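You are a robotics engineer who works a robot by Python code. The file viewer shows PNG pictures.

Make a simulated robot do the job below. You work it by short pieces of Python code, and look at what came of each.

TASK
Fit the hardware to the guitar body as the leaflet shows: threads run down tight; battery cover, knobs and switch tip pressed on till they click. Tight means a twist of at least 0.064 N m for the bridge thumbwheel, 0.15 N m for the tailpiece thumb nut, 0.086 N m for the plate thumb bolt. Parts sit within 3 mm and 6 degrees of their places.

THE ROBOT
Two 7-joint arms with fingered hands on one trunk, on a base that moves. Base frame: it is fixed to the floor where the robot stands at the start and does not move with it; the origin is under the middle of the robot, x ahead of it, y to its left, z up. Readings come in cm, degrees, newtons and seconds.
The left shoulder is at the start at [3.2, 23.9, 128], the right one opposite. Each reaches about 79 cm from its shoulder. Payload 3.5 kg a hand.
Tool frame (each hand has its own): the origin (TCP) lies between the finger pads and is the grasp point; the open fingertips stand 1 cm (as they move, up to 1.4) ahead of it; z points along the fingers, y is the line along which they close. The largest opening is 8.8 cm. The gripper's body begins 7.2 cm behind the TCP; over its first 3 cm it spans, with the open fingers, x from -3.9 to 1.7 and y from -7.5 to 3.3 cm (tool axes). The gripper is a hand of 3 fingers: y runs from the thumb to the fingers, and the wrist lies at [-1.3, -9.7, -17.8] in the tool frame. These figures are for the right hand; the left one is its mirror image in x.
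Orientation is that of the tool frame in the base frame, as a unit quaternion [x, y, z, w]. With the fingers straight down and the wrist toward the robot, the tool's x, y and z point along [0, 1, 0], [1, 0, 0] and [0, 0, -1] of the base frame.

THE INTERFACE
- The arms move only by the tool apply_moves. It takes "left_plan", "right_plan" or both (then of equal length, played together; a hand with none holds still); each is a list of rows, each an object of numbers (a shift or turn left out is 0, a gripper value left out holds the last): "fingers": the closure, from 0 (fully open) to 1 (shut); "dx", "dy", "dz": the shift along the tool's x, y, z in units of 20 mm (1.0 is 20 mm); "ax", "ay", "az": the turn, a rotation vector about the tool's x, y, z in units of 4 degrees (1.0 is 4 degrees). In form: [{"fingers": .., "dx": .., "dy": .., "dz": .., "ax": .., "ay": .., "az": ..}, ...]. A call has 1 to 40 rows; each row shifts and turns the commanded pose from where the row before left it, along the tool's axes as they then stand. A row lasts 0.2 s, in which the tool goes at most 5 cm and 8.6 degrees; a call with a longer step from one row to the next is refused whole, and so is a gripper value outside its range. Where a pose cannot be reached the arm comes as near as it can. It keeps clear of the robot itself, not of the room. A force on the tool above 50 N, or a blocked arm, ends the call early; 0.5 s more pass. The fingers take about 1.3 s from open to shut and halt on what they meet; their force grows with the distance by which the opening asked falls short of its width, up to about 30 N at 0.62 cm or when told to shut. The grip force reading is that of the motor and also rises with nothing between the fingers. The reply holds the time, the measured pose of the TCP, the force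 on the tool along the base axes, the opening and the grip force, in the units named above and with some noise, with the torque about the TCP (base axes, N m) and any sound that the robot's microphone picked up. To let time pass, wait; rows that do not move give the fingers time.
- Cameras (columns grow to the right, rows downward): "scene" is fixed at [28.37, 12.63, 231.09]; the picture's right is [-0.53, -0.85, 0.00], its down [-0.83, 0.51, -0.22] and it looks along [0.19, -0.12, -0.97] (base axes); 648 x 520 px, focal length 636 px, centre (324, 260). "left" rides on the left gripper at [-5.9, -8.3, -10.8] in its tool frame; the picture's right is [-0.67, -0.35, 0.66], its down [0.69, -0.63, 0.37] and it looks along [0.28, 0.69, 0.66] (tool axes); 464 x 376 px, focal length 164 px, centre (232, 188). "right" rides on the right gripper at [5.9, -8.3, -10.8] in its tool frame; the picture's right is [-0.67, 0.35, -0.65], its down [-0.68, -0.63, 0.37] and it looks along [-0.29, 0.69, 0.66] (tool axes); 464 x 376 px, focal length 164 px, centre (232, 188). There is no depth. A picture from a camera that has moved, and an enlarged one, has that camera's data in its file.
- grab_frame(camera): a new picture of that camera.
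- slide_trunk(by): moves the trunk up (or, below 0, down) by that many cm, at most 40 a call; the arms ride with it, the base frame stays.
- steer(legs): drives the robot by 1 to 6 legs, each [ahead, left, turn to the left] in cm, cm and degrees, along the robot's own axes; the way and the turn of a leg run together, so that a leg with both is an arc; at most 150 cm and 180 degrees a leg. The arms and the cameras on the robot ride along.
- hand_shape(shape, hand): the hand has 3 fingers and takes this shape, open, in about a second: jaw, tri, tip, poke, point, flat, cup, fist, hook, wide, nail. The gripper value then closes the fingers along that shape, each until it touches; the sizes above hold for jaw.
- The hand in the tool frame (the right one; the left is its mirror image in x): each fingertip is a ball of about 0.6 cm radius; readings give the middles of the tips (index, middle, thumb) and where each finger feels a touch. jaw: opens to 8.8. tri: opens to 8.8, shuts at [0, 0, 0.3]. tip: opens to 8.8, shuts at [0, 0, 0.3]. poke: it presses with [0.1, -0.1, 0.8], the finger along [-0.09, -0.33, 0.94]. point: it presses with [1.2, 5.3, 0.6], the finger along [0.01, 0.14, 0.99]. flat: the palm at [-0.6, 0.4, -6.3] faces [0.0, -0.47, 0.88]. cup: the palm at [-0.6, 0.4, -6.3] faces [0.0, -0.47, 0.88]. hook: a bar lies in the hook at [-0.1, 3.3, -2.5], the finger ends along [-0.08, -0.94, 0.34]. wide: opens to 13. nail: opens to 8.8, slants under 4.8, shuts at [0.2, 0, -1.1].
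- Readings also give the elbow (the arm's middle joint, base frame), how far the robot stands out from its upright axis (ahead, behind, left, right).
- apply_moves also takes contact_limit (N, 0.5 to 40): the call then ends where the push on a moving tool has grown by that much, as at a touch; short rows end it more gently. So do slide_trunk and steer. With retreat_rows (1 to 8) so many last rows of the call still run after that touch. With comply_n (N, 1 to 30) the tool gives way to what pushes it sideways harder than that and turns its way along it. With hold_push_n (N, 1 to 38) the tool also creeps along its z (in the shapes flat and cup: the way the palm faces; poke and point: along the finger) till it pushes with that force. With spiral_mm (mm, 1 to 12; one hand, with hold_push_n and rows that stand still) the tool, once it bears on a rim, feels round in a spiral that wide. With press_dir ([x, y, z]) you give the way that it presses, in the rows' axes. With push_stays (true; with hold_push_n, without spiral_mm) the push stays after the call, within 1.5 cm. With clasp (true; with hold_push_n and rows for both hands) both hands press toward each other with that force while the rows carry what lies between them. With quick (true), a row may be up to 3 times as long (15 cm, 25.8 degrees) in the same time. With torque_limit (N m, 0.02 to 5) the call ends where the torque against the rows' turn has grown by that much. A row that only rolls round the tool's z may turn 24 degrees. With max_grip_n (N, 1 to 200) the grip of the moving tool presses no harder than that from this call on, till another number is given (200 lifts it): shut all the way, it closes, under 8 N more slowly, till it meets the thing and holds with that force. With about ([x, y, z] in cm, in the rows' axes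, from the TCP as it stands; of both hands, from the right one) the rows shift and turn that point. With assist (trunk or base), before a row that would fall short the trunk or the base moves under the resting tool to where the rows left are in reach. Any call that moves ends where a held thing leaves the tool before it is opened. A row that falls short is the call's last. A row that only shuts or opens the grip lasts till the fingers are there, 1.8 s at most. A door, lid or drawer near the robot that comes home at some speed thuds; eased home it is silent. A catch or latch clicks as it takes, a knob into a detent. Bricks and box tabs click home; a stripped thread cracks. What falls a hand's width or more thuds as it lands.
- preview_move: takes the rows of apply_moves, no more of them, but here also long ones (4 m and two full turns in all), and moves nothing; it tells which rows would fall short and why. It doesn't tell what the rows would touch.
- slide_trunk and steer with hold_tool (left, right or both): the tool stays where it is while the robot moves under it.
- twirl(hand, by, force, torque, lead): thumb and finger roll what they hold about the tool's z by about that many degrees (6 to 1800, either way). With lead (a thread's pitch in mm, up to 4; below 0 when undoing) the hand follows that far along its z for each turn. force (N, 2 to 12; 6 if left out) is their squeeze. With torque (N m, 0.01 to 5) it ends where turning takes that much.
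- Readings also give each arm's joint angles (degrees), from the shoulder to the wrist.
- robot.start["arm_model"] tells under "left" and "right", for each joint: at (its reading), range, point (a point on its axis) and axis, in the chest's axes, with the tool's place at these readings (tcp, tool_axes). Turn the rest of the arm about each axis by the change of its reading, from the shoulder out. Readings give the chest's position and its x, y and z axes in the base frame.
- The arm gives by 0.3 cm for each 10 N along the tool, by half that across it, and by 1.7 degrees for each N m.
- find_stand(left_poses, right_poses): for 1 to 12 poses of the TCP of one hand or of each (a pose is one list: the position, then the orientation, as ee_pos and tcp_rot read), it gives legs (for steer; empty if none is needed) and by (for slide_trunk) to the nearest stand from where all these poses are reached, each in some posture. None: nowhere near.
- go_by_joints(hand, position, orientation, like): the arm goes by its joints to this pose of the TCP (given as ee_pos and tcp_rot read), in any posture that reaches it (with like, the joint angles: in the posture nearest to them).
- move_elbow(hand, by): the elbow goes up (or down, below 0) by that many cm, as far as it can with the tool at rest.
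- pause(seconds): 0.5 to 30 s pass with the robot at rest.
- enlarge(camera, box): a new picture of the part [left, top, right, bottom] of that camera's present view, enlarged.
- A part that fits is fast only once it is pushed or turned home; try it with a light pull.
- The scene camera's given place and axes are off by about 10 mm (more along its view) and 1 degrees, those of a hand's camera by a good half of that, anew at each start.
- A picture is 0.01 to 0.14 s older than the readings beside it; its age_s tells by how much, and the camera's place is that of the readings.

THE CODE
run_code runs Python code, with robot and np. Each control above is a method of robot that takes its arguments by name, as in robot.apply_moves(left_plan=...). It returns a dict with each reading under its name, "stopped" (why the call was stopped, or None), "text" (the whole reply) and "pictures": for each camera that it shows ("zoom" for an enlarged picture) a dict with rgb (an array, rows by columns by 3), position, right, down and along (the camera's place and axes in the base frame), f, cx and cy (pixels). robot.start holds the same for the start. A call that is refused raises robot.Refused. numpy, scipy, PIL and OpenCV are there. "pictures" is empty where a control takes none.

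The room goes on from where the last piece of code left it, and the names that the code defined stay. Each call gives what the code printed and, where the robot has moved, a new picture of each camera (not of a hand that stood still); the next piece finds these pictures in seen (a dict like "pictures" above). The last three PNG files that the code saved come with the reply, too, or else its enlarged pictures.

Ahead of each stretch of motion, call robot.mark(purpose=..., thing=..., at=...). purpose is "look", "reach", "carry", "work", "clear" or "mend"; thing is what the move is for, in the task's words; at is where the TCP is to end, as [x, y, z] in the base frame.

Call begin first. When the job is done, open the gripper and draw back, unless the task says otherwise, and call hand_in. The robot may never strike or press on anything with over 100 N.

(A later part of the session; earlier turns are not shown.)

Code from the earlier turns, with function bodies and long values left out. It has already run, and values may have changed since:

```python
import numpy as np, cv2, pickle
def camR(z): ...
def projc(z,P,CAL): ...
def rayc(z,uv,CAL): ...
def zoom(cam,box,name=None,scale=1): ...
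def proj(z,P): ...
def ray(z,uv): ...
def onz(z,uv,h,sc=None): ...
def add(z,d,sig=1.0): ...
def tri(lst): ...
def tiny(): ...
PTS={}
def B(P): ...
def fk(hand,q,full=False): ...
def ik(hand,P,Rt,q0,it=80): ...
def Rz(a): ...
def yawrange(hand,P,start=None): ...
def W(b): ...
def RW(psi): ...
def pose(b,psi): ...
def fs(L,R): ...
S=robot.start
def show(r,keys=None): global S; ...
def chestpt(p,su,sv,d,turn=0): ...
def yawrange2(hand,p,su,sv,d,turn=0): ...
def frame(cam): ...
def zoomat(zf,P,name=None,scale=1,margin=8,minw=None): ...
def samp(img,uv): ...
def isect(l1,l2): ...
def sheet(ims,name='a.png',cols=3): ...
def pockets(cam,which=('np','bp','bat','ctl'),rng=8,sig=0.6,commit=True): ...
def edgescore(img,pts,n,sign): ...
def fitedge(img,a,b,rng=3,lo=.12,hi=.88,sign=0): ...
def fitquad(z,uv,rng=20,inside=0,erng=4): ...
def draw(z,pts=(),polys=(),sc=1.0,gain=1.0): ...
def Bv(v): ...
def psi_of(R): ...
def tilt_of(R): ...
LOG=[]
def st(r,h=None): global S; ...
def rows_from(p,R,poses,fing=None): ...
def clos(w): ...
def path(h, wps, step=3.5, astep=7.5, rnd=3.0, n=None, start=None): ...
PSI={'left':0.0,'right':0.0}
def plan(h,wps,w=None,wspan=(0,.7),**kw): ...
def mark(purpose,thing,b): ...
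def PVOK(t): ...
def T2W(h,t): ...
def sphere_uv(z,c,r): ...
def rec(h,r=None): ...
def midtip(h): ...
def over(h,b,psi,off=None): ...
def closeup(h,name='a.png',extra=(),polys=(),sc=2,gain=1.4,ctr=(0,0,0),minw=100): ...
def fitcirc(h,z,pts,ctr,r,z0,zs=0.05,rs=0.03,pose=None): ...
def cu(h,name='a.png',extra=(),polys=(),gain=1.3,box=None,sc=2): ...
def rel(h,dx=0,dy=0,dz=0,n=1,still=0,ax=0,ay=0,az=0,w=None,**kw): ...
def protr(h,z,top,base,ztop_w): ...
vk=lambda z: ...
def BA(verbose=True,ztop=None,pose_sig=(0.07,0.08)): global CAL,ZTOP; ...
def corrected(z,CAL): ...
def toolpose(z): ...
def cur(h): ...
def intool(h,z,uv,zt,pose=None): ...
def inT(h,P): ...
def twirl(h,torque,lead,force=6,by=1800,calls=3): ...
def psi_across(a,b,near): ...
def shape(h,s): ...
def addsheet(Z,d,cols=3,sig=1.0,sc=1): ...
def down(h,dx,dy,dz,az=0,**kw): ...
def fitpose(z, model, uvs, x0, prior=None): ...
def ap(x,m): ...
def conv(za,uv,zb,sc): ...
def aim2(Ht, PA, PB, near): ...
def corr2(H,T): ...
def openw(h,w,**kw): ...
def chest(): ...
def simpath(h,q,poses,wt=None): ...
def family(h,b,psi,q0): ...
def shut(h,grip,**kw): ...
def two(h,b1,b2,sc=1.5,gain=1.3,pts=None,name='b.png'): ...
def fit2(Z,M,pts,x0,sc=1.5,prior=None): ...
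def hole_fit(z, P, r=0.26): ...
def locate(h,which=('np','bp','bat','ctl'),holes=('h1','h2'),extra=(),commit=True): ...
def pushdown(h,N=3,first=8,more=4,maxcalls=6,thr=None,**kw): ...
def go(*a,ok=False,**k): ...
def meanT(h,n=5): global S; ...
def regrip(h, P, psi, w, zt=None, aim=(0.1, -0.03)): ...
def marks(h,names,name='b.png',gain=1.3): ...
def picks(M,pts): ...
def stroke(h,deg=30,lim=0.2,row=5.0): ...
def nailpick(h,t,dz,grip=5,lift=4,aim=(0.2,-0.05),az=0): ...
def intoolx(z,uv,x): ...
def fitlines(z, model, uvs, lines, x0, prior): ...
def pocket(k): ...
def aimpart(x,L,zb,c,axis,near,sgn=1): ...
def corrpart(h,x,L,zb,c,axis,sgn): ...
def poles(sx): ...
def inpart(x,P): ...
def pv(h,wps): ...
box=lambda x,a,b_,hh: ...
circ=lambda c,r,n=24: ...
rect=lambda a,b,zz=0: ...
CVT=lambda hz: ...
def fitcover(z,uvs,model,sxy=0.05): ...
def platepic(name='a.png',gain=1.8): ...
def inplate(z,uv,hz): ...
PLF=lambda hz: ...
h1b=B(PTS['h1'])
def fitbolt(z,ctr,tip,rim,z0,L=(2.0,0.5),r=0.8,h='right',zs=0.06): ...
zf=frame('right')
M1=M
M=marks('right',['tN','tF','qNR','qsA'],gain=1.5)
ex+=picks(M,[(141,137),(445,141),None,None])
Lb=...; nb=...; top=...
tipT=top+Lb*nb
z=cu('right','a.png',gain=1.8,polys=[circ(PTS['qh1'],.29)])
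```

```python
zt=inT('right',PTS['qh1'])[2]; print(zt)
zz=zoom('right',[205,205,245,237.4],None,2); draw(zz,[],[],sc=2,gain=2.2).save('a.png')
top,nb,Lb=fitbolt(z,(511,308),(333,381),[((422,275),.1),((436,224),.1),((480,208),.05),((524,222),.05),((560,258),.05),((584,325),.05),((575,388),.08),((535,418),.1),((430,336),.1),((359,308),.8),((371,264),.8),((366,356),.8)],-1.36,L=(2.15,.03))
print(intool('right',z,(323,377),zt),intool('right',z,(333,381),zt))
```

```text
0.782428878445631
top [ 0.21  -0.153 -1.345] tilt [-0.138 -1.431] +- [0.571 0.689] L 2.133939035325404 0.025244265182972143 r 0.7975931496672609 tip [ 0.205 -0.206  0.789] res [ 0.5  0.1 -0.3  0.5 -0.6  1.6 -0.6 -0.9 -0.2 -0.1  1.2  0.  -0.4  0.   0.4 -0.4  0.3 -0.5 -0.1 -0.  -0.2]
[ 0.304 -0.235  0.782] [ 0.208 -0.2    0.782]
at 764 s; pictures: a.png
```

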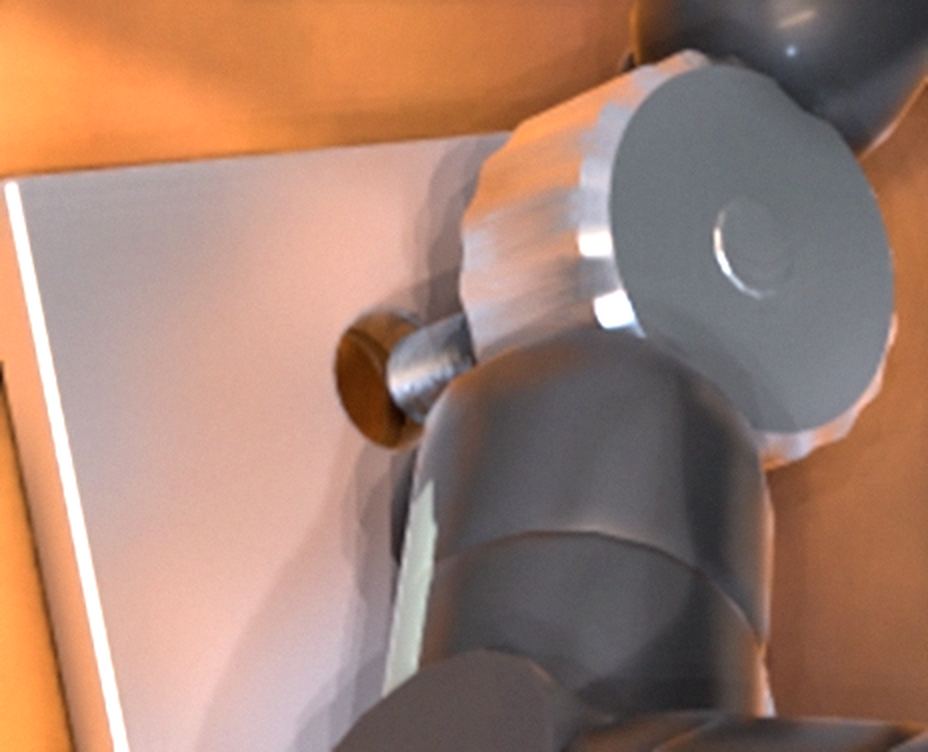

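```python
rel('right',dx=0.17,dy=-0.07,dz=-0.06,n=1)
pushdown('right',2.5,first=7,more=3,maxcalls=5)
z=cu('right','a.png',gain=1.8,polys=[circ(PTS['qh1'],.29)])
```

```text
R t=764.5 b=[-22.26  48.9   86.55] psi=44.7 tilt=[-0.2 -0.1] F=[-0.4  1.9  1.6] T=[ 0.    0.01 -0.04] w=1.09 gf=6.2 tips=[[0.32, 1.04, -1.02], [-0.85, -0.18, -4.93], [0.3, -1.39, -1.24]] q=[75, 25, -73, 118, 64, -92, 90] elb=[ 14.  47. 102.]
  > right_touch: [[0.32, 0.72, -1.06], -, [0.22, -0.94, -1.2]]
  > right joints allow a turn about the tool's z of: [50.0, -300.0]
R t=767.8 b=[-22.18  48.82  86.49] psi=44.7 tilt=[-0.2 -0.2] F=[-0.6 -0.2  3.8] T=[ 0.02 -0.    0.04] w=1.1 gf=5.9 tips=[[0.32, 1.04, -1.02], [-0.85, -0.18, -4.93], [0.3, -1.39, -1.24]] q=[75, 25, -73, 118, 64, -92, 90] elb=[ 14.  47. 103.]
  > left_mean force: [-0.2, -0.15, 0.01]
  > right_mean force: [0.38, 0.17, 2.21]
  > right_touch: [[0.33, 0.68, -1.14], -, [0.24, -0.91, -1.23]]
  > right joints allow a turn about the tool's z of: [50.0, -300.0]
at 768 s; pictures: scene, a.png
```

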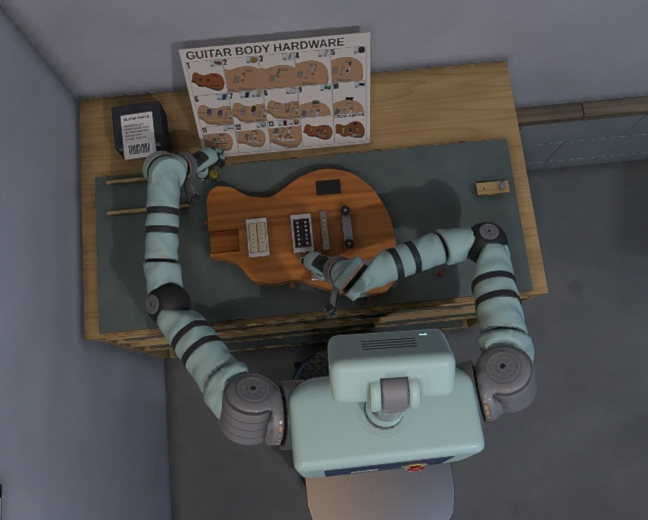

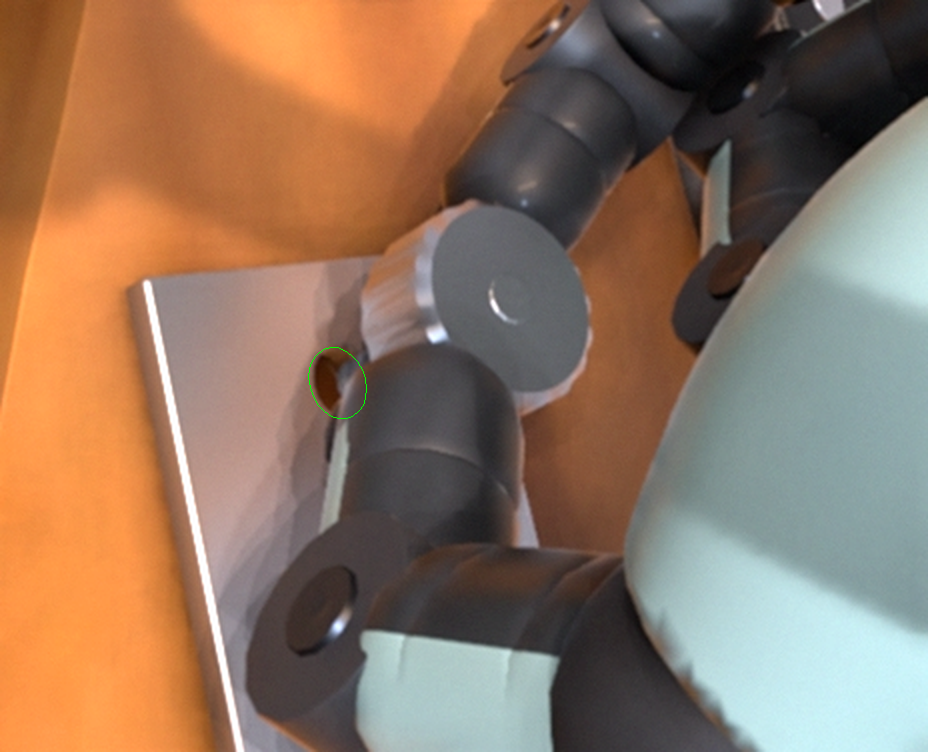

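```python
mark('mend','thumb bolt',(h1b[0],h1b[1],86))
st(robot.apply_moves(right_plan=[{'dz':-0.15},{'dx':0.07,'dy':-0.02}]),'right')
z=cu('right','b.png',gain=1.8,polys=[circ(PTS['qh1'],.29)])
zz=zoom('right',[205,205,245,237.4],None,2); draw(zz,[],[],sc=2,gain=2.4).save('a.png')
```

```text
R t=768.5 b=[-22.4   48.63  86.64] psi=44.8 tilt=[-0.2 -0.1] F=[0.4 0.2 0.5] T=[-0.   -0.01 -0.01] w=1.04 gf=5.8 tips=[[0.36, 1.05, -1.01], [-0.85, -0.18, -4.93], [0.3, -1.39, -1.24]] q=[75, 25, -73, 118, 65, -92, 90] elb=[ 14.  47. 103.]
  > right_touch: [[0.25, 0.73, -0.89], -, [0.17, -0.92, -1.15]]
  > right joints allow a turn about the tool's z of: [50.0, -170.0]
at 769 s; pictures: scene, b.png, a.png
```

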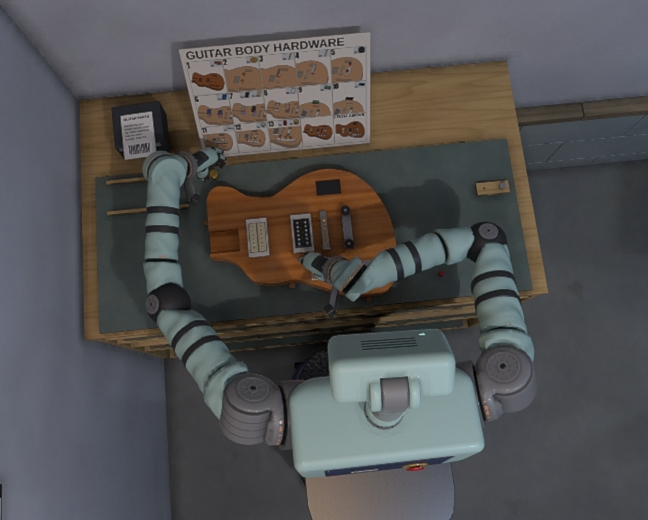

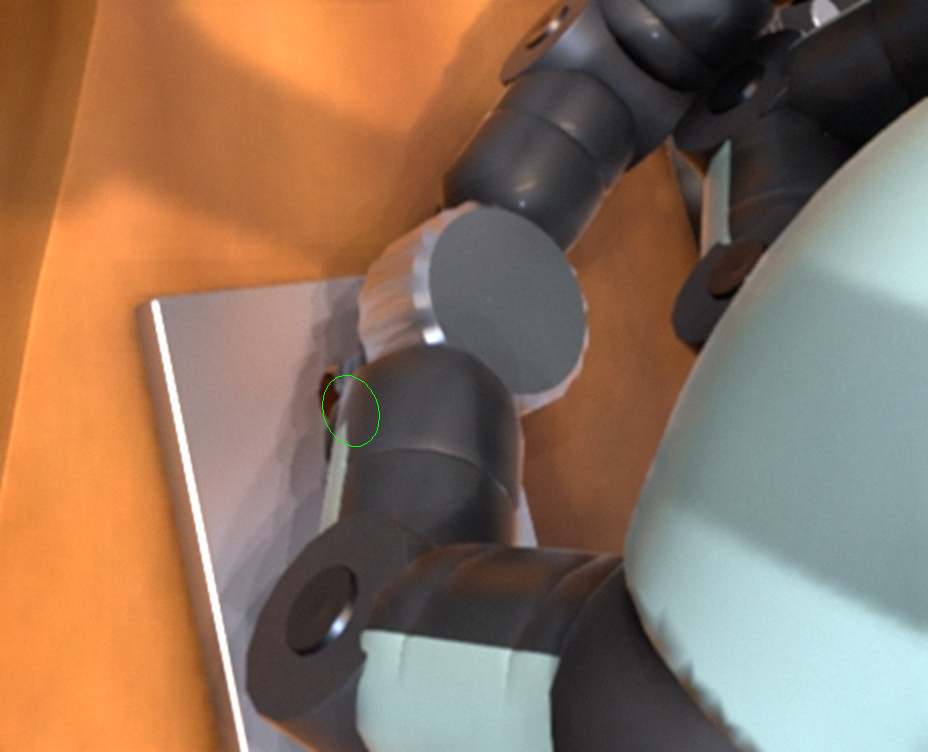

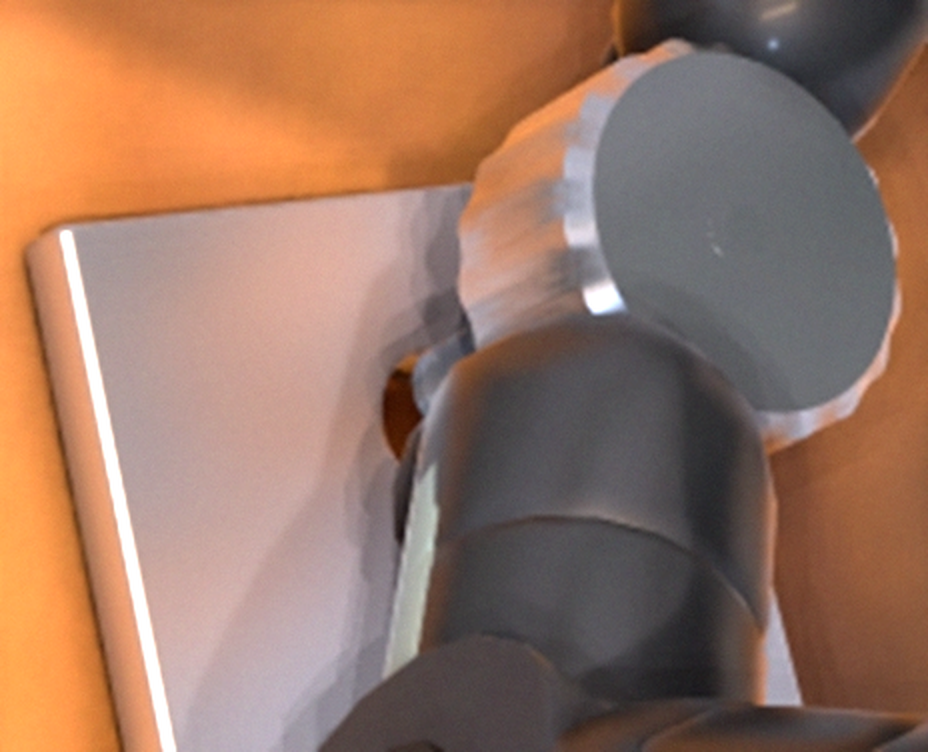

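```python
M=marks('right',['qNL','qsB','tN','tF'],gain=1.4)
top,nb,Lb=fitbolt(zz,(745,231),(449,392),[((565,215),.1),((582,110),.1),((665,42),.1),((875,172),.1),((900,290),.1),((855,410),.1),((775,448),.1),((583,300),.1),((460,235),.8),((480,160),.8),((470,330),.8)],-1.36,L=(2.14,.03))
```

```text
top [ 0.267 -0.131 -1.363] tilt [-6.273  0.951] +- [0.395 0.568] L 2.146196394954948 0.02588537337362901 r 0.802498123693288 tip [ 0.034 -0.095  0.77 ] res [ 1.7 -0.2  0.  -0.2 -1.3 -0.8  0.2  1.4  0.2 -0.1  0.5 -0.4 -0.2  0.7 -0.1 -0.1  0.2  0.1 -1.1  0.2]
at 769 s; pictures: b.png
```

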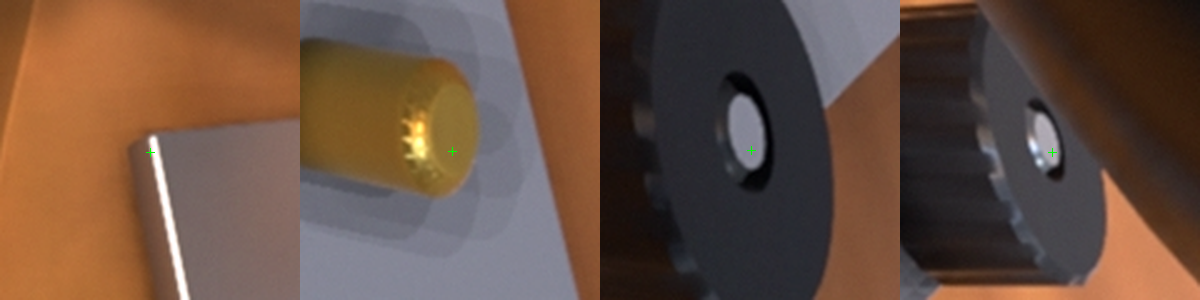

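```python
locate('right',which=(),holes=(),extra=picks(M,[(148,137),(452,128),(746,132),(1045,137)]),commit=False)
tipT=top+Lb*nb; th=inT('right',[PTS['qh1'],PTS['h1']]); print(th,tipT)
draw(zz,[proj(zz,T2W('right',tipT))[0]],[proj(zz,circ(PTS['qh1'],.29)),proj(zz,circ(T2W('right',tipT),.19)),proj(zz,circ(T2W('right',[tipT[0],tipT[1],th[0][2]]),.19))],sc=2,gain=2.4).save('a.png')
```

```text
locate right 4 corr [-0.001  0.077 -0.043 -0.033  0.056  0.021] res {'qNL': 0.5, 'qsB': 1.0, 'tN': 0.5, 'tF': 0.6}
[[-0.059 -0.138  0.899]
 [ 0.036 -0.185  1.174]] [ 0.034 -0.095  0.77 ]
Traceback (most recent call last):
  File "code172", line 4, in <module>
    draw(zz,[proj(zz,T2W('right',tipT))[0]],[proj(zz,circ(PTS['qh1'],.29)),proj(zz,circ(T2W('right',tipT),.19)),proj(zz,circ(T2W('right',[tipT[0],tipT[1],th[0][2]]),.19))],sc=2,gain=2.4).save('a.png')
                                                                           ~~~~^^^^^^^^^^^^^^^^^^^^^^^^^^^^^^^^
  File "code6", line 31, in proj
    def proj(z,P): return projc(z,P,CAL)
                          ~~~~~^^^^^^^^^
IndexError: index 2 is out of bounds for axis 1 with size 1
at 769 s; pictures: none, as the robot has not moved
```

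```python
st(robot.apply_moves(right_plan=[{'dx':-0.035,'dy':-0.025},{'dz':0.08},{'dz':0.1},{'dx':0},{'dx':0}]),'right')
zz=zoom('right',[205,205,245,237.4],None,2); draw(zz,[],[],sc=2,gain=2.4).save('a.png')
```

```text
R t=769.7 b=[-22.17  48.66  86.11] psi=44.7 tilt=[-0.1 -0.2] F=[ 0.1 -0.3  0.3] T=[ 0.   -0.03 -0.02] w=1.04 gf=5.9 tips=[[0.36, 1.05, -1.01], [-0.85, -0.18, -4.93], [0.3, -1.39, -1.24]] q=[75, 25, -73, 118, 64, -92, 90] elb=[ 14.  47. 103.]
  > left_mean force: [-0.04, -0.09, 0.1]
  > right_mean force: [0.0, 0.48, -0.17]
  > right_touch: [[0.18, 0.75, -0.93], -, [0.19, -0.91, -1.19]]
  > right joints allow a turn about the tool's z of: [50.0, -300.0]
at 770 s; pictures: scene, right, a.png
```

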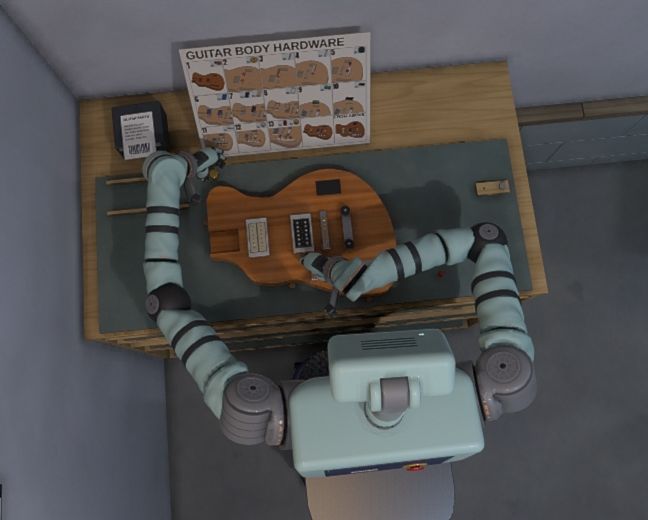

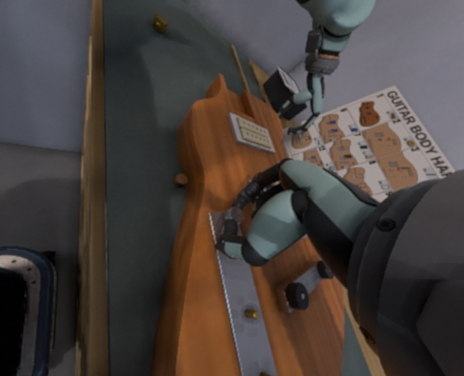

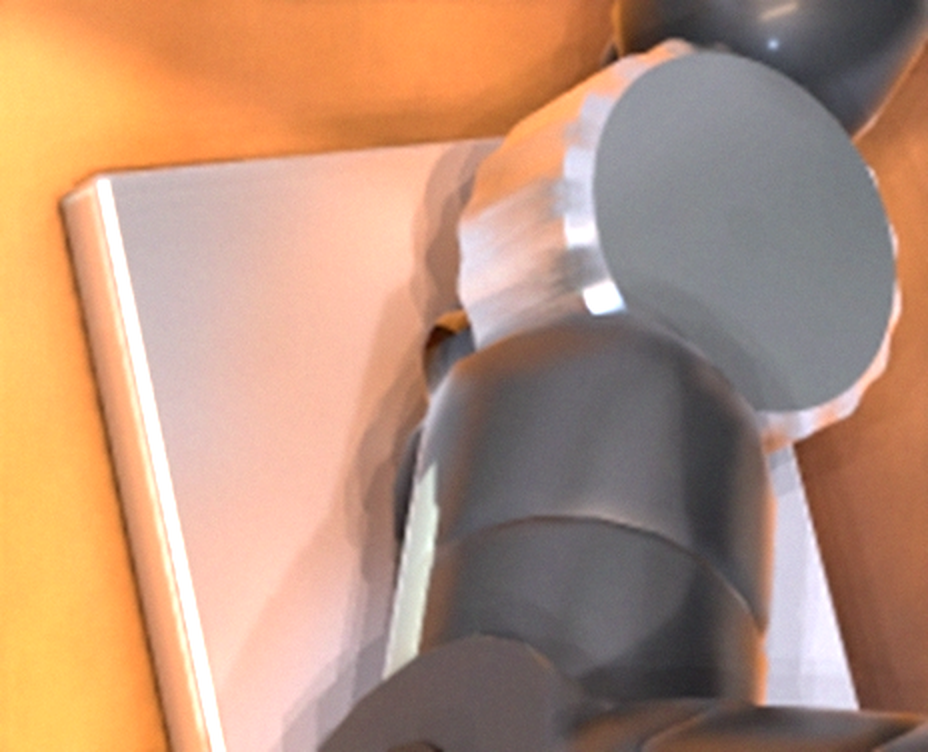

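```python
mark('carry','thumb bolt',(h1b[0],h1b[1],85.4))
st(robot.apply_moves(right_plan=[{'dx':0}]*3+[{'dx':-0.02}]*5+[{'dx':0}]*2,hold_push_n=2.5),'right')
zz=zoom('right',[205,205,245,237.4],None,2); draw(zz,[],[],sc=2,gain=2.4).save('a.png')
```

```text
R t=771.9 b=[-22.11  48.81  85.63] psi=44.8 tilt=[-0.2 -0.1] F=[-0.  -1.9  3.3] T=[-0.01  0.    0.02] w=1.05 gf=6.0 tips=[[0.27, 0.95, -1.16], [-0.85, -0.18, -4.93], [0.21, -1.38, -1.18]] q=[74, 25, -73, 117, 62, -91, 89] elb=[ 14.  47. 102.]
  > left_mean force: [-0.23, 0.15, 0.14]
  > right_mean force: [-0.81, 0.79, 2.24]
  > right_touch: [[0.24, 0.62, -0.91], -, [0.15, -0.93, -1.05]]
  > right joints allow a turn about the tool's z of: [50.0, -290.0]
at 772 s; pictures: scene, right, a.png
```

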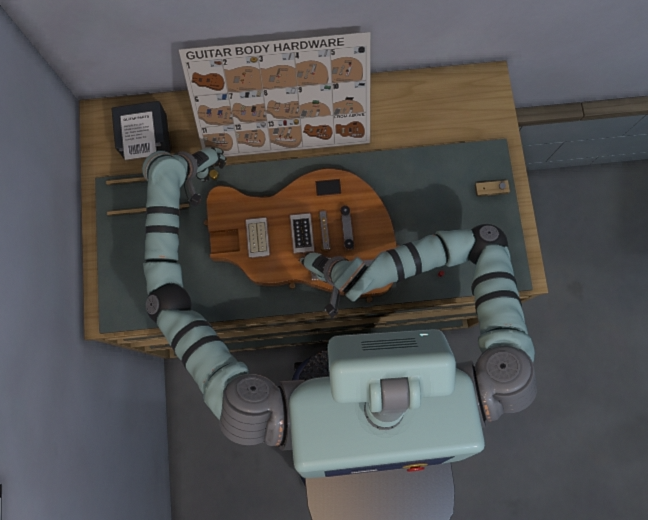

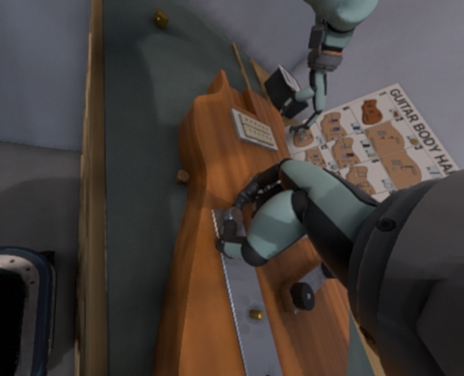

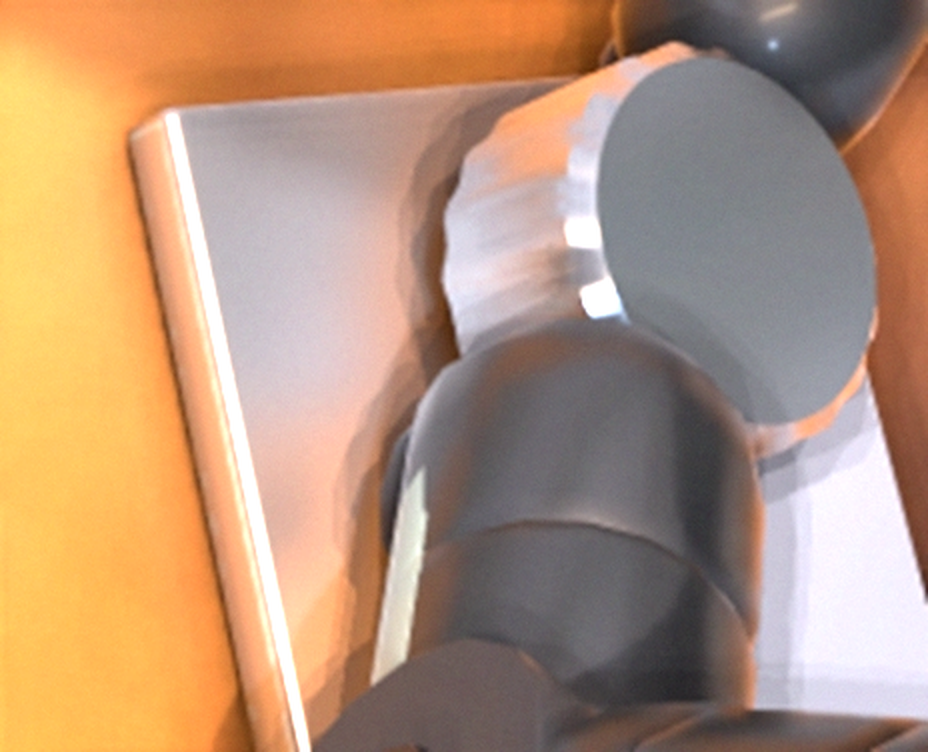

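```python
p,R=cur('right'); print(R.T@np.array(S['right_mean force']))
for tx in LOG:
    if 'roll' in tx:
        L=[l for l in tx.split('\n') if l.startswith(('time_s','right_ee_pos','right_shape','right_gripper_w')) or 'roll' in l or 'stop' in l]
        print(' | '.join(L)[:520])
top,nb,Lb=fitbolt(zz,(738,240),None,[((565,215),.1),((585,110),.1),((665,45),.1),((872,340),.1),((840,420),.1),((770,455),.1),((582,305),.1),((445,235),.8),((463,160),.8),((456,345),.8)],-1.36,L=(2.14,.03))
print(inT('right',PTS['qh1']))
```

```text
[ 1.028 -0.488 -2.237]
time_s: 78.4 | right_ee_pos: [64.09, -8.69, 85.13] | right_gripper_width: 2.44 | right_shape: nail | fingers rolled: 720.0
time_s: 116.3 | right_ee_pos: [64.07, -8.73, 85.29] | right_gripper_width: 3.98 | right_shape: nail | fingers rolled: 436.0 | stopped: the twist at the wrist rose to the torque asked for
time_s: 194.1 | right_ee_pos: [57.67, -5.54, 84.95] | right_gripper_width: 2.58 | right_shape: nail | fingers rolled: 1035.0
time_s: 222.4 | right_ee_pos: [57.53, -5.53, 85.53] | right_gripper_width: 3.91 | right_shape: nail | fingers rolled: 183.0 | stopped: the twist at the wrist rose to the torque asked for
time_s: 349.4 | right_ee_pos: [54.98, -10.2, 87.41] | right_gripper_width: 2.44 | right_shape: tip | fingers rolled: 1241.0
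time_s: 377.4 | right_ee_pos: [56.34, -9.99, 87.55] | right_gripper_width: 0.32 | right_shape: tip | fingers rolled: 107.0 | stopped: the grip shut on nothing
time_s: 481.8 | right_ee_pos: [53.73, -29.23, 84.33] | right_gripper_width: 4.83 | right_shape: jaw | fingers rolled: 1104.0
time_s: 520.6 | right_ee_pos: [53.76, -29.25, 84.29] | right_gripper_width: 4.83 | right_shape: jaw | fingers rolled: 224.0 | stopped: the grip shut on nothing
top [ 0.286 -0.196 -1.364] tilt [ 0.324 -1.319] +- [1.164 1.91 ] L 2.14 0.03 r 0.8024260260037563 tip [ 0.298 -0.246  0.776] res [ 0.8  0.2 -0.7 -0.9  0.3  0.5  0.6 -0.3  0.1 -0.4  0.3  0.6 -0.1  0.   0.1  0.1 -0.2]
[ 0.224 -0.146 -0.117]
at 772 s; pictures: none, as the robot has not moved
```

```python
mark('work','thumb bolt',(h1b[0],h1b[1],85.35))
robot.apply_moves(right_plan=[{'dx':0.055,'dy':-0.055}])
r=twirl('right',0.11,0.8,force=6,by=1800,calls=1)
zz=zoom('right',[205,205,245,237.4],None,2); draw(zz,[],[],sc=2,gain=2.0).save('a.png')
```

```text
R t=840.4 b=[-22.88  49.07  86.11] psi=25.6 tilt=[-0.3  1.1] F=[ 2.  -2.   0.2] T=[0.01 0.04 0.01] w=2.54 gf=0.0 tips=[[0.21, 1.91, -0.98], [-0.65, -0.25, -4.01], [0.08, -1.97, -1.03]] q=[76, 18, -74, 115, 66, -111, 117] elb=[ 10.  47. 102.]
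  > left_mean force: [-0.11, 0.05, -0.16]
  > right_mean force: [-0.65, -0.11, 0.2]
  > right_touch: [-, -, [-0.19, -1.66, -0.52]]
  > fingers rolled: 746.0
  > strokes: 21
  > stopped: the twist at the wrist rose to the torque asked for
  STOP the twist at the wrist rose to the torque asked for
at 840 s; pictures: scene, right, a.png
```

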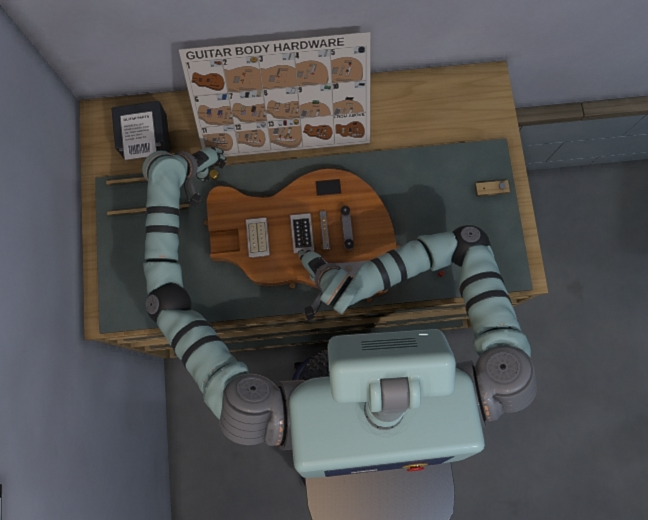

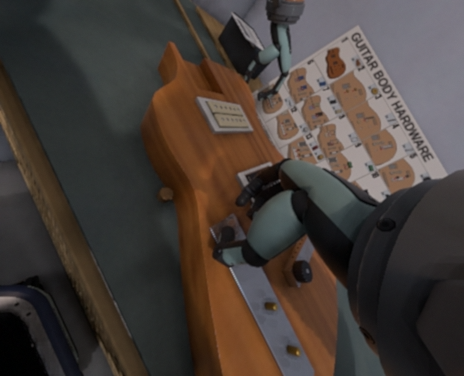

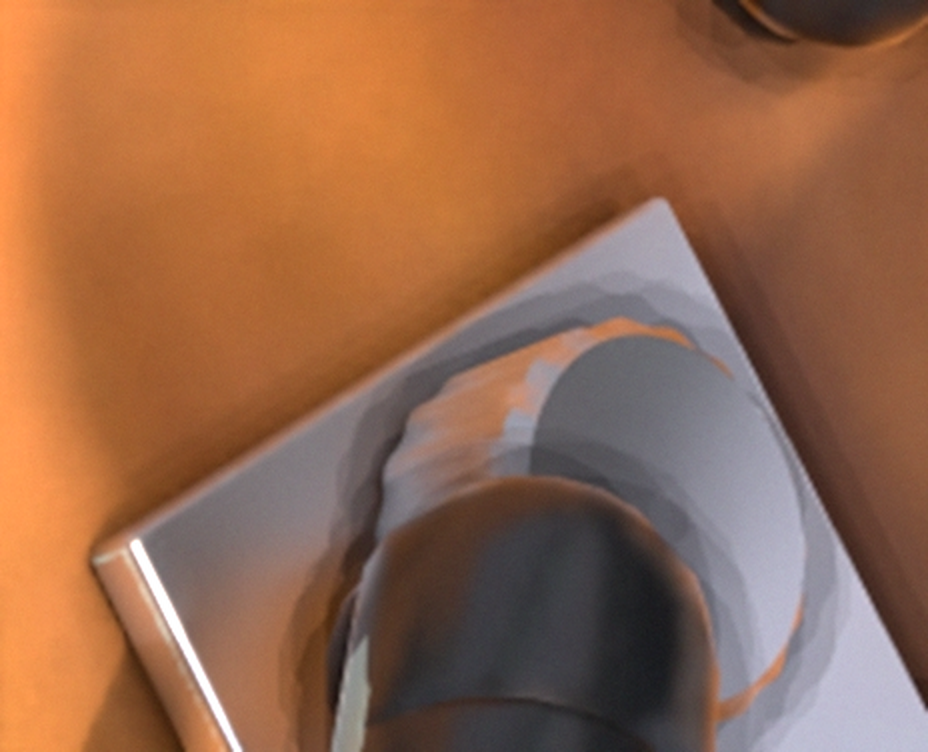

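```python
print(r['text'][-900:])
M=marks('right',['qNL','qFL','qsB','qsA'],gain=1.4)
z=cu('right','a.png',gain=1.8,polys=[circ(np.r_[PTS['h1'][:2],86.57],.72),circ(np.r_[PTS['h1'][:2],85.75],.8)])
```

```text
100.4, -80.4, -19.4]
left_elbow: [60.05, 30.75, 101.01]
right_ee_pos: [54.09, 0.05, 85.89]
right_tcp_rot: [0.702, 0.712, 0.006, 0.007]
right_contact_force: [-2.7, -1.0, 0.2]
right_mean force: [-0.65, -0.11, 0.2]
right_wrist_torque: [0.03, -0.02, 0.01]
right_gripper_width: 2.54
right_finger_force: 0.0
right_shape: nail
right_fingertips: [[0.21, 1.91, -0.98], [-0.65, -0.25, -4.01], [0.08, -1.97, -1.03]]
right_touch: [-, -, [-0.19, -1.66, -0.52]]
right_joint angles: [76.1, 18.6, -74.8, 115.7, 66.6, -111.5, 117.7]
right_elbow: [38.65, -29.15, 101.64]
trunk travel left (down, up): [-20.5, 24.9]
robot x, y, heading: [15.87, 7.02, -24.8]
stands out: [70.2, 25.7, 47.6, 31.2]
chest position: [17.67, 6.21, 112.69]
chest axes: [[0.8971, -0.4089, -0.1673], [0.4146, 0.91, -0.001], [0.1527, -0.0685, 0.9859]]
fingers rolled: 746.0
strokes: 21
stopped: the twist at the wrist rose to the torque asked for
at 840 s; pictures: b.png, a.png
```

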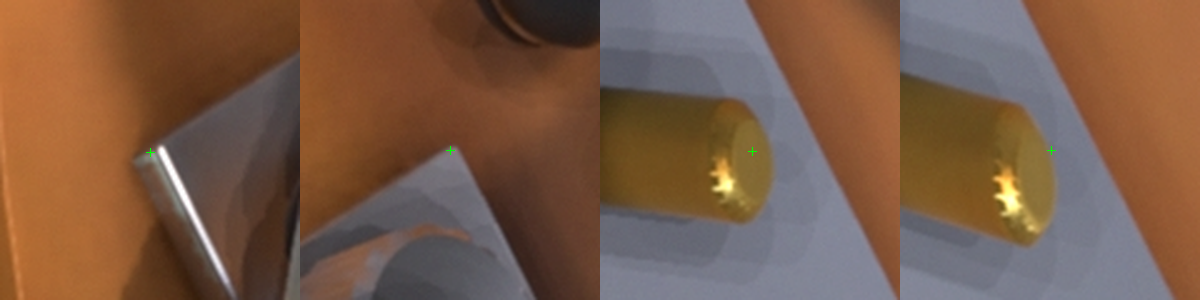

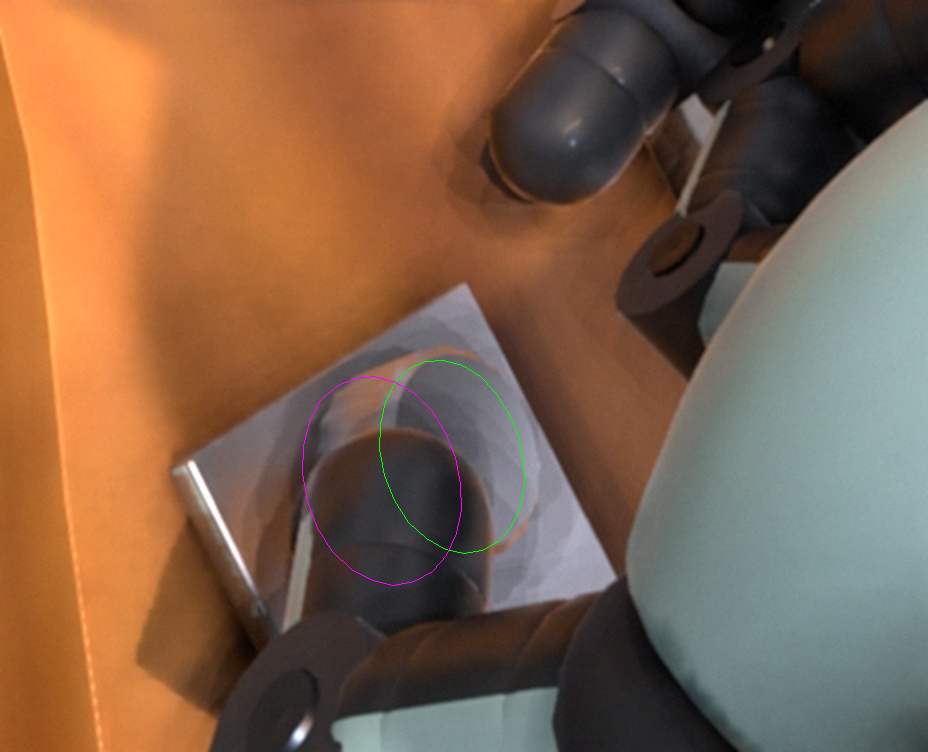

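```python
locate('right',which=(),holes=(),extra=picks(M,[(156,147),(455,147),(752,162),(1038,174)]),commit=False)
ax1=onz(z,(466,450),86.6); print(B(ax1),B(onz(z,(466,450),86.75)))
AX1=np.r_[(PTS['h1'][:2]+PTS['qh1'][:2])/2,86.6]
xy=over('right',B(AX1),55,(0.0,-0.03))
mark('reach','thumb bolt',(*xy,86.8))
PSI['right']=psi_of(cur('right')[1])
b0=B(cur('right')[0])
go('right',[(b0[0]+0.15,b0[1]-0.25,87.0,28),(*xy,88.8,55)],rnd=1.0,step=2)
shape('right','tri')
go('right',[(*xy,87.9,55)],w=2.6,wspan=(0,.6),n=5)
z=cu('right','a.png',gain=1.8,polys=[circ(np.r_[AX1[:2],86.57],.72),circ(np.r_[AX1[:2],85.75],.8)])
M=marks('right',['qNL','qFL','qsB','tN'],gain=1.4)
```

```text
locate right 4 corr [-0.048  0.033  0.075  0.027 -0.036 -0.501] res {'qNL': 1.3, 'qFL': 0.5, 'qsB': 0.9, 'qsA': 3.8}
[-22.191  48.518  86.6  ] [-22.226  48.376  86.75 ]
R t=842.2 b=[-22.27  48.5   88.99] psi=54.6 tilt=[-0.5  0.2] F=[-0.4 -0.5  0.4] T=[0.02 0.03 0.  ] w=2.51 gf=0.2 tips=[[0.21, 1.91, -0.98], [-0.65, -0.25, -4.01], [0.12, -1.91, -1.09]] q=[76, 27, -69, 119, 69, -87, 77] elb=[ 15.  47. 104.]
  > right joints allow a turn about the tool's z of: [60.0, -150.0]
R t=843.1 b=[-22.26  48.49  88.99] psi=54.6 tilt=[-0.5  0.1] F=[-0.2  0.  -0.5] T=[-0.03  0.02  0.03] w=8.01 gf=0.0 tips=[[0.61, 4.6, 0.25], [-0.76, 4.68, 0.34], [0.08, -4.76, 0.29]] q=[76, 27, -69, 119, 69, -87, 77] elb=[ 15.  47. 104.]
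R t=845.6 b=[-22.14  48.57  87.96] psi=55.0 tilt=[0.1 0.1] F=[ 0.  -0.1 -0.2] T=[ 0.03 -0.02  0.03] w=2.77 gf=5.0 tips=[[0.67, 1.91, 0.36], [-0.84, 2.0, 0.22], [0.07, -1.78, 0.15]] q=[75, 27, -70, 118, 68, -86, 75] elb=[ 15.  47. 103.]
  > right joints allow a turn about the tool's z of: [60.0, -150.0]
at 846 s; pictures: scene, right, a.png, b.png
```

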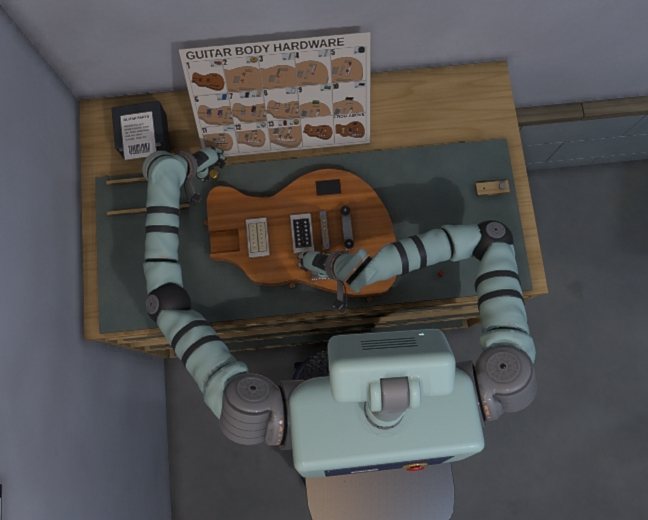

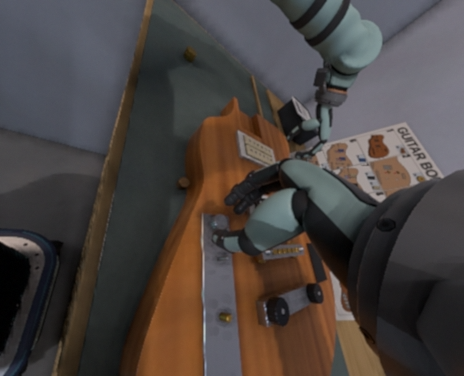

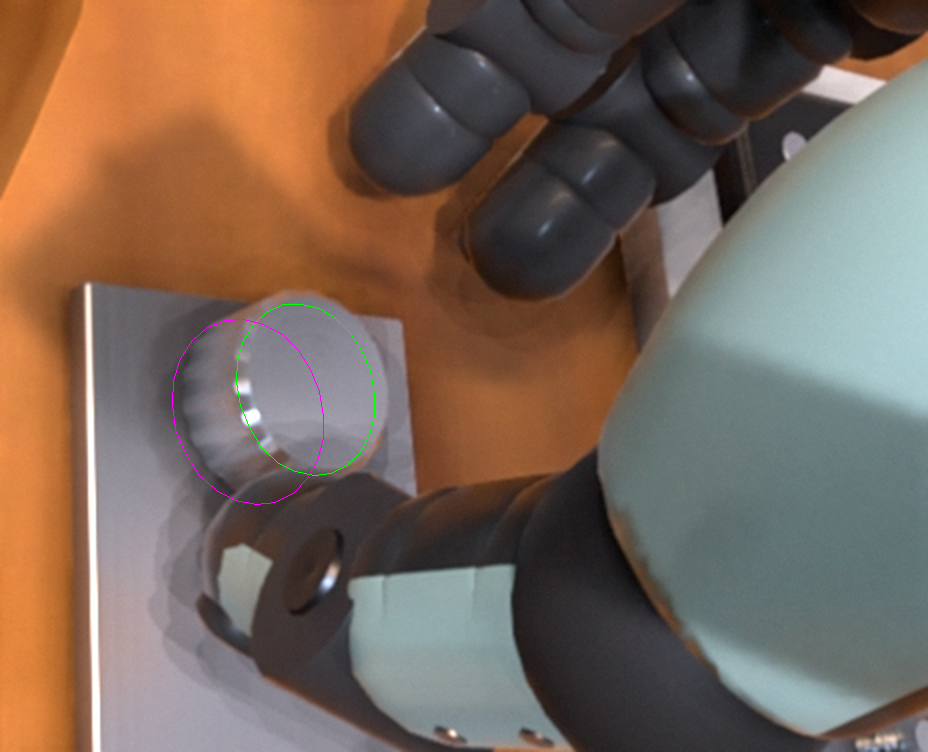

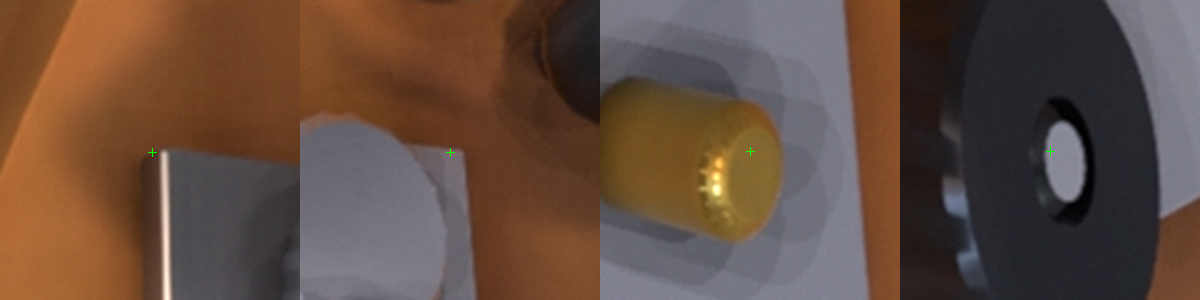

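```python
locate('right',which=(),holes=(),extra=picks(M,[(162,151),(463,151),(754,172),(1065,161)]),commit=False)
for hz in (86.5,86.6,86.7): P=onz(z,(317,381),hz); print(B(P),inT('right',P))
print(B(AX1),inT('right',AX1))
draw(z,[],[proj(z,circ(np.r_[AX1[:2],86.57],.72)),proj(z,circ(np.r_[AX1[:2],85.75],.8))],sc=2,gain=2.2).save('a.png')
```

```text
locate right 4 corr [-0.059  0.014  0.122 -0.016 -0.044 -0.064] res {'qNL': 1.1, 'qFL': 1.7, 'qsB': 3.6, 'tN': 1.2}
[-22.27   48.586  86.5  ] [0.073 0.072 1.327]
[-22.241  48.507  86.6  ] [0.121 0.004 1.227]
[-22.213  48.428  86.7  ] [ 0.169 -0.065  1.127]
[-22.181  48.501  86.6  ] [ 0.092 -0.049  1.228]
at 846 s; pictures: a.png
```

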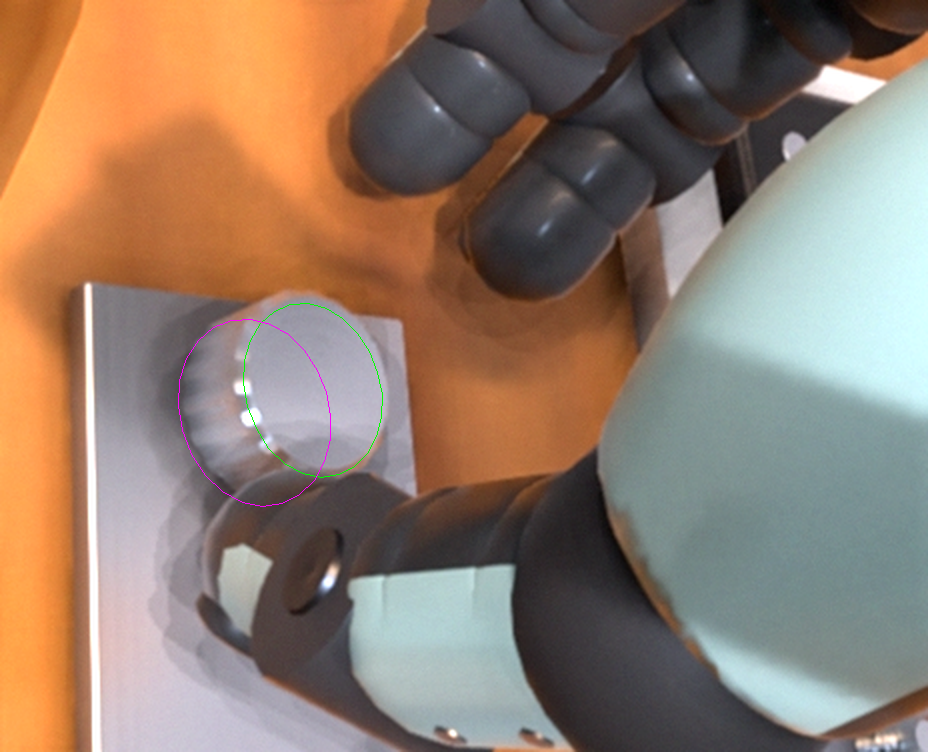

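```python
rel('right',dx=0.06,dy=0.02,dz=0.9,n=2)
pushdown('right',2,first=4,more=3,maxcalls=3)
robot.apply_moves(right_plan=[{'dz':-0.04}])
shut('right',14)
meanT('right',3)
zz=zoom('right',[200,198,250,238.5],None,2); draw(zz,[],[],sc=2,gain=2.0).save('a.png')
```

```text
R t=846.5 b=[-22.2   48.47  86.99] psi=54.9 tilt=[0.2 0. ] F=[-0.4  0.1 -0.6] T=[0.   0.   0.01] w=2.61 gf=0.2 tips=[[0.71, 1.88, 0.4], [-0.76, 1.9, 0.32], [0.0, -1.98, 0.16]] q=[74, 27, -70, 117, 66, -85, 75] elb=[ 15.  47. 103.]
  > right joints allow a turn about the tool's z of: [60.0, -160.0]
R t=847.4 b=[-22.12  48.63  86.84] psi=55.1 tilt=[0.1 0.1] F=[0.9 0.2 1.7] T=[-0.    0.01 -0.03] w=2.59 gf=0.0 tips=[[0.71, 1.88, 0.4], [-0.76, 1.9, 0.32], [0.0, -1.98, 0.16]] q=[74, 27, -70, 117, 66, -85, 75] elb=[ 15.  47. 102.]
  > left_mean force: [0.19, 0.15, 0.29]
  > right_mean force: [0.26, 0.02, 1.22]
  > right_touch: [-, -, [0.32, -2.22, 0.94]]
  > right joints allow a turn about the tool's z of: [60.0, -160.0]
R t=849.4 b=[-22.13  48.62  86.88] psi=55.1 tilt=[-0.   0.1] F=[ 0.5 -0.4 -0.3] T=[ 0.03  0.   -0.02] w=0.74 gf=10.0 tips=[[0.81, 0.78, 0.37], [-0.66, 0.99, 0.22], [-0.01, -1.17, 0.21]] q=[74, 27, -70, 117, 66, -85, 75] elb=[ 15.  47. 102.]
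  > left_mean force: [-0.08, -0.05, 0.08]
  > right_mean force: [0.12, 0.35, 0.19]
  > right_touch: [[0.49, 0.61, 0.4], [-0.54, 0.59, 0.4], [0.01, -0.82, 0.11]]
  > right joints allow a turn about the tool's z of: [60.0, -160.0]
Tz [-0.03 -0.02 -0.01] mean [ 0.02   0.027 -0.02 ] F tool [0.684 0.024 0.197] gf 9.5 [[0.81, 0.78, 0.37], [-0.66, 0.99, 0.22], [-0.01, -1.17, 0.21]]
at 851 s; pictures: scene, right, a.png
```

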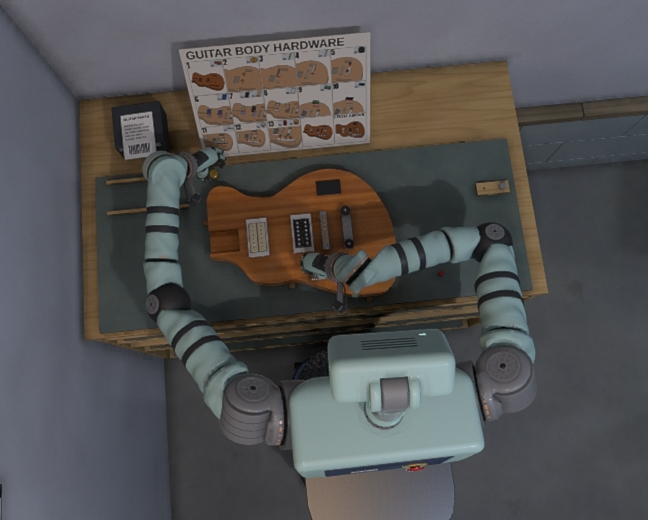

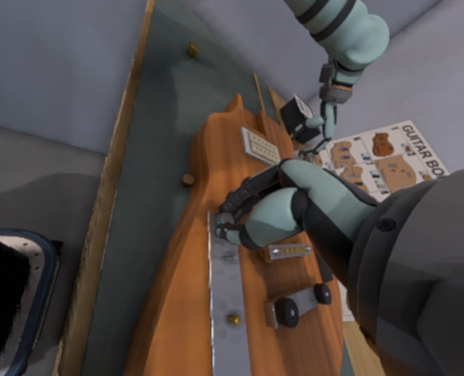

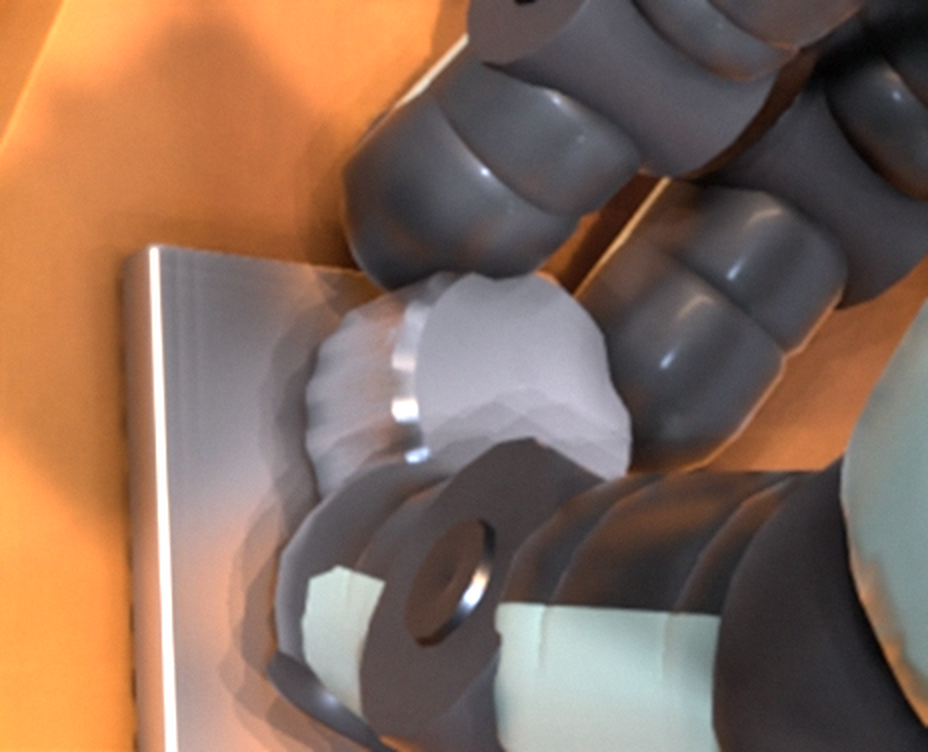

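```python
mark('work','thumb bolt',(*B(cur('right')[0])[:2],86.85))
r=stroke('right',30,0.125)
meanT('right',3)
zz=zoom('right',[200,198,250,238.5],None,2); draw(zz,[],[],sc=2,gain=2.0).save('a.png')
```

```text
R t=852.6 b=[-22.3   48.58  86.8 ] psi=25.6 tilt=[-0.1 -0. ] F=[-1.5 -1.6  1.2] T=[0.01 0.09 0.01] w=0.69 gf=13.8 tips=[[0.81, 0.78, 0.37], [-0.77, 0.8, 0.39], [-0.01, -1.17, 0.21]] q=[76, 19, -73, 117, 69, -113, 118] elb=[ 11.  47. 102.]
  > right_touch: [[0.51, 0.73, 0.74], [-0.59, 0.47, 0.21], [-0.04, -0.87, 0.2]]
  > right joints allow a turn about the tool's z of: [30.0, -190.0]
Tz [ 0.03 -0.02  0.03] mean [ 0.023 -0.043  0.013] F tool [ 0.781 -0.907 -1.548] gf 13.9 [[0.86, 0.76, 0.38], [-0.87, 0.75, 0.29], [-0.01, -1.17, 0.21]]
at 854 s; pictures: scene, right, a.png
```

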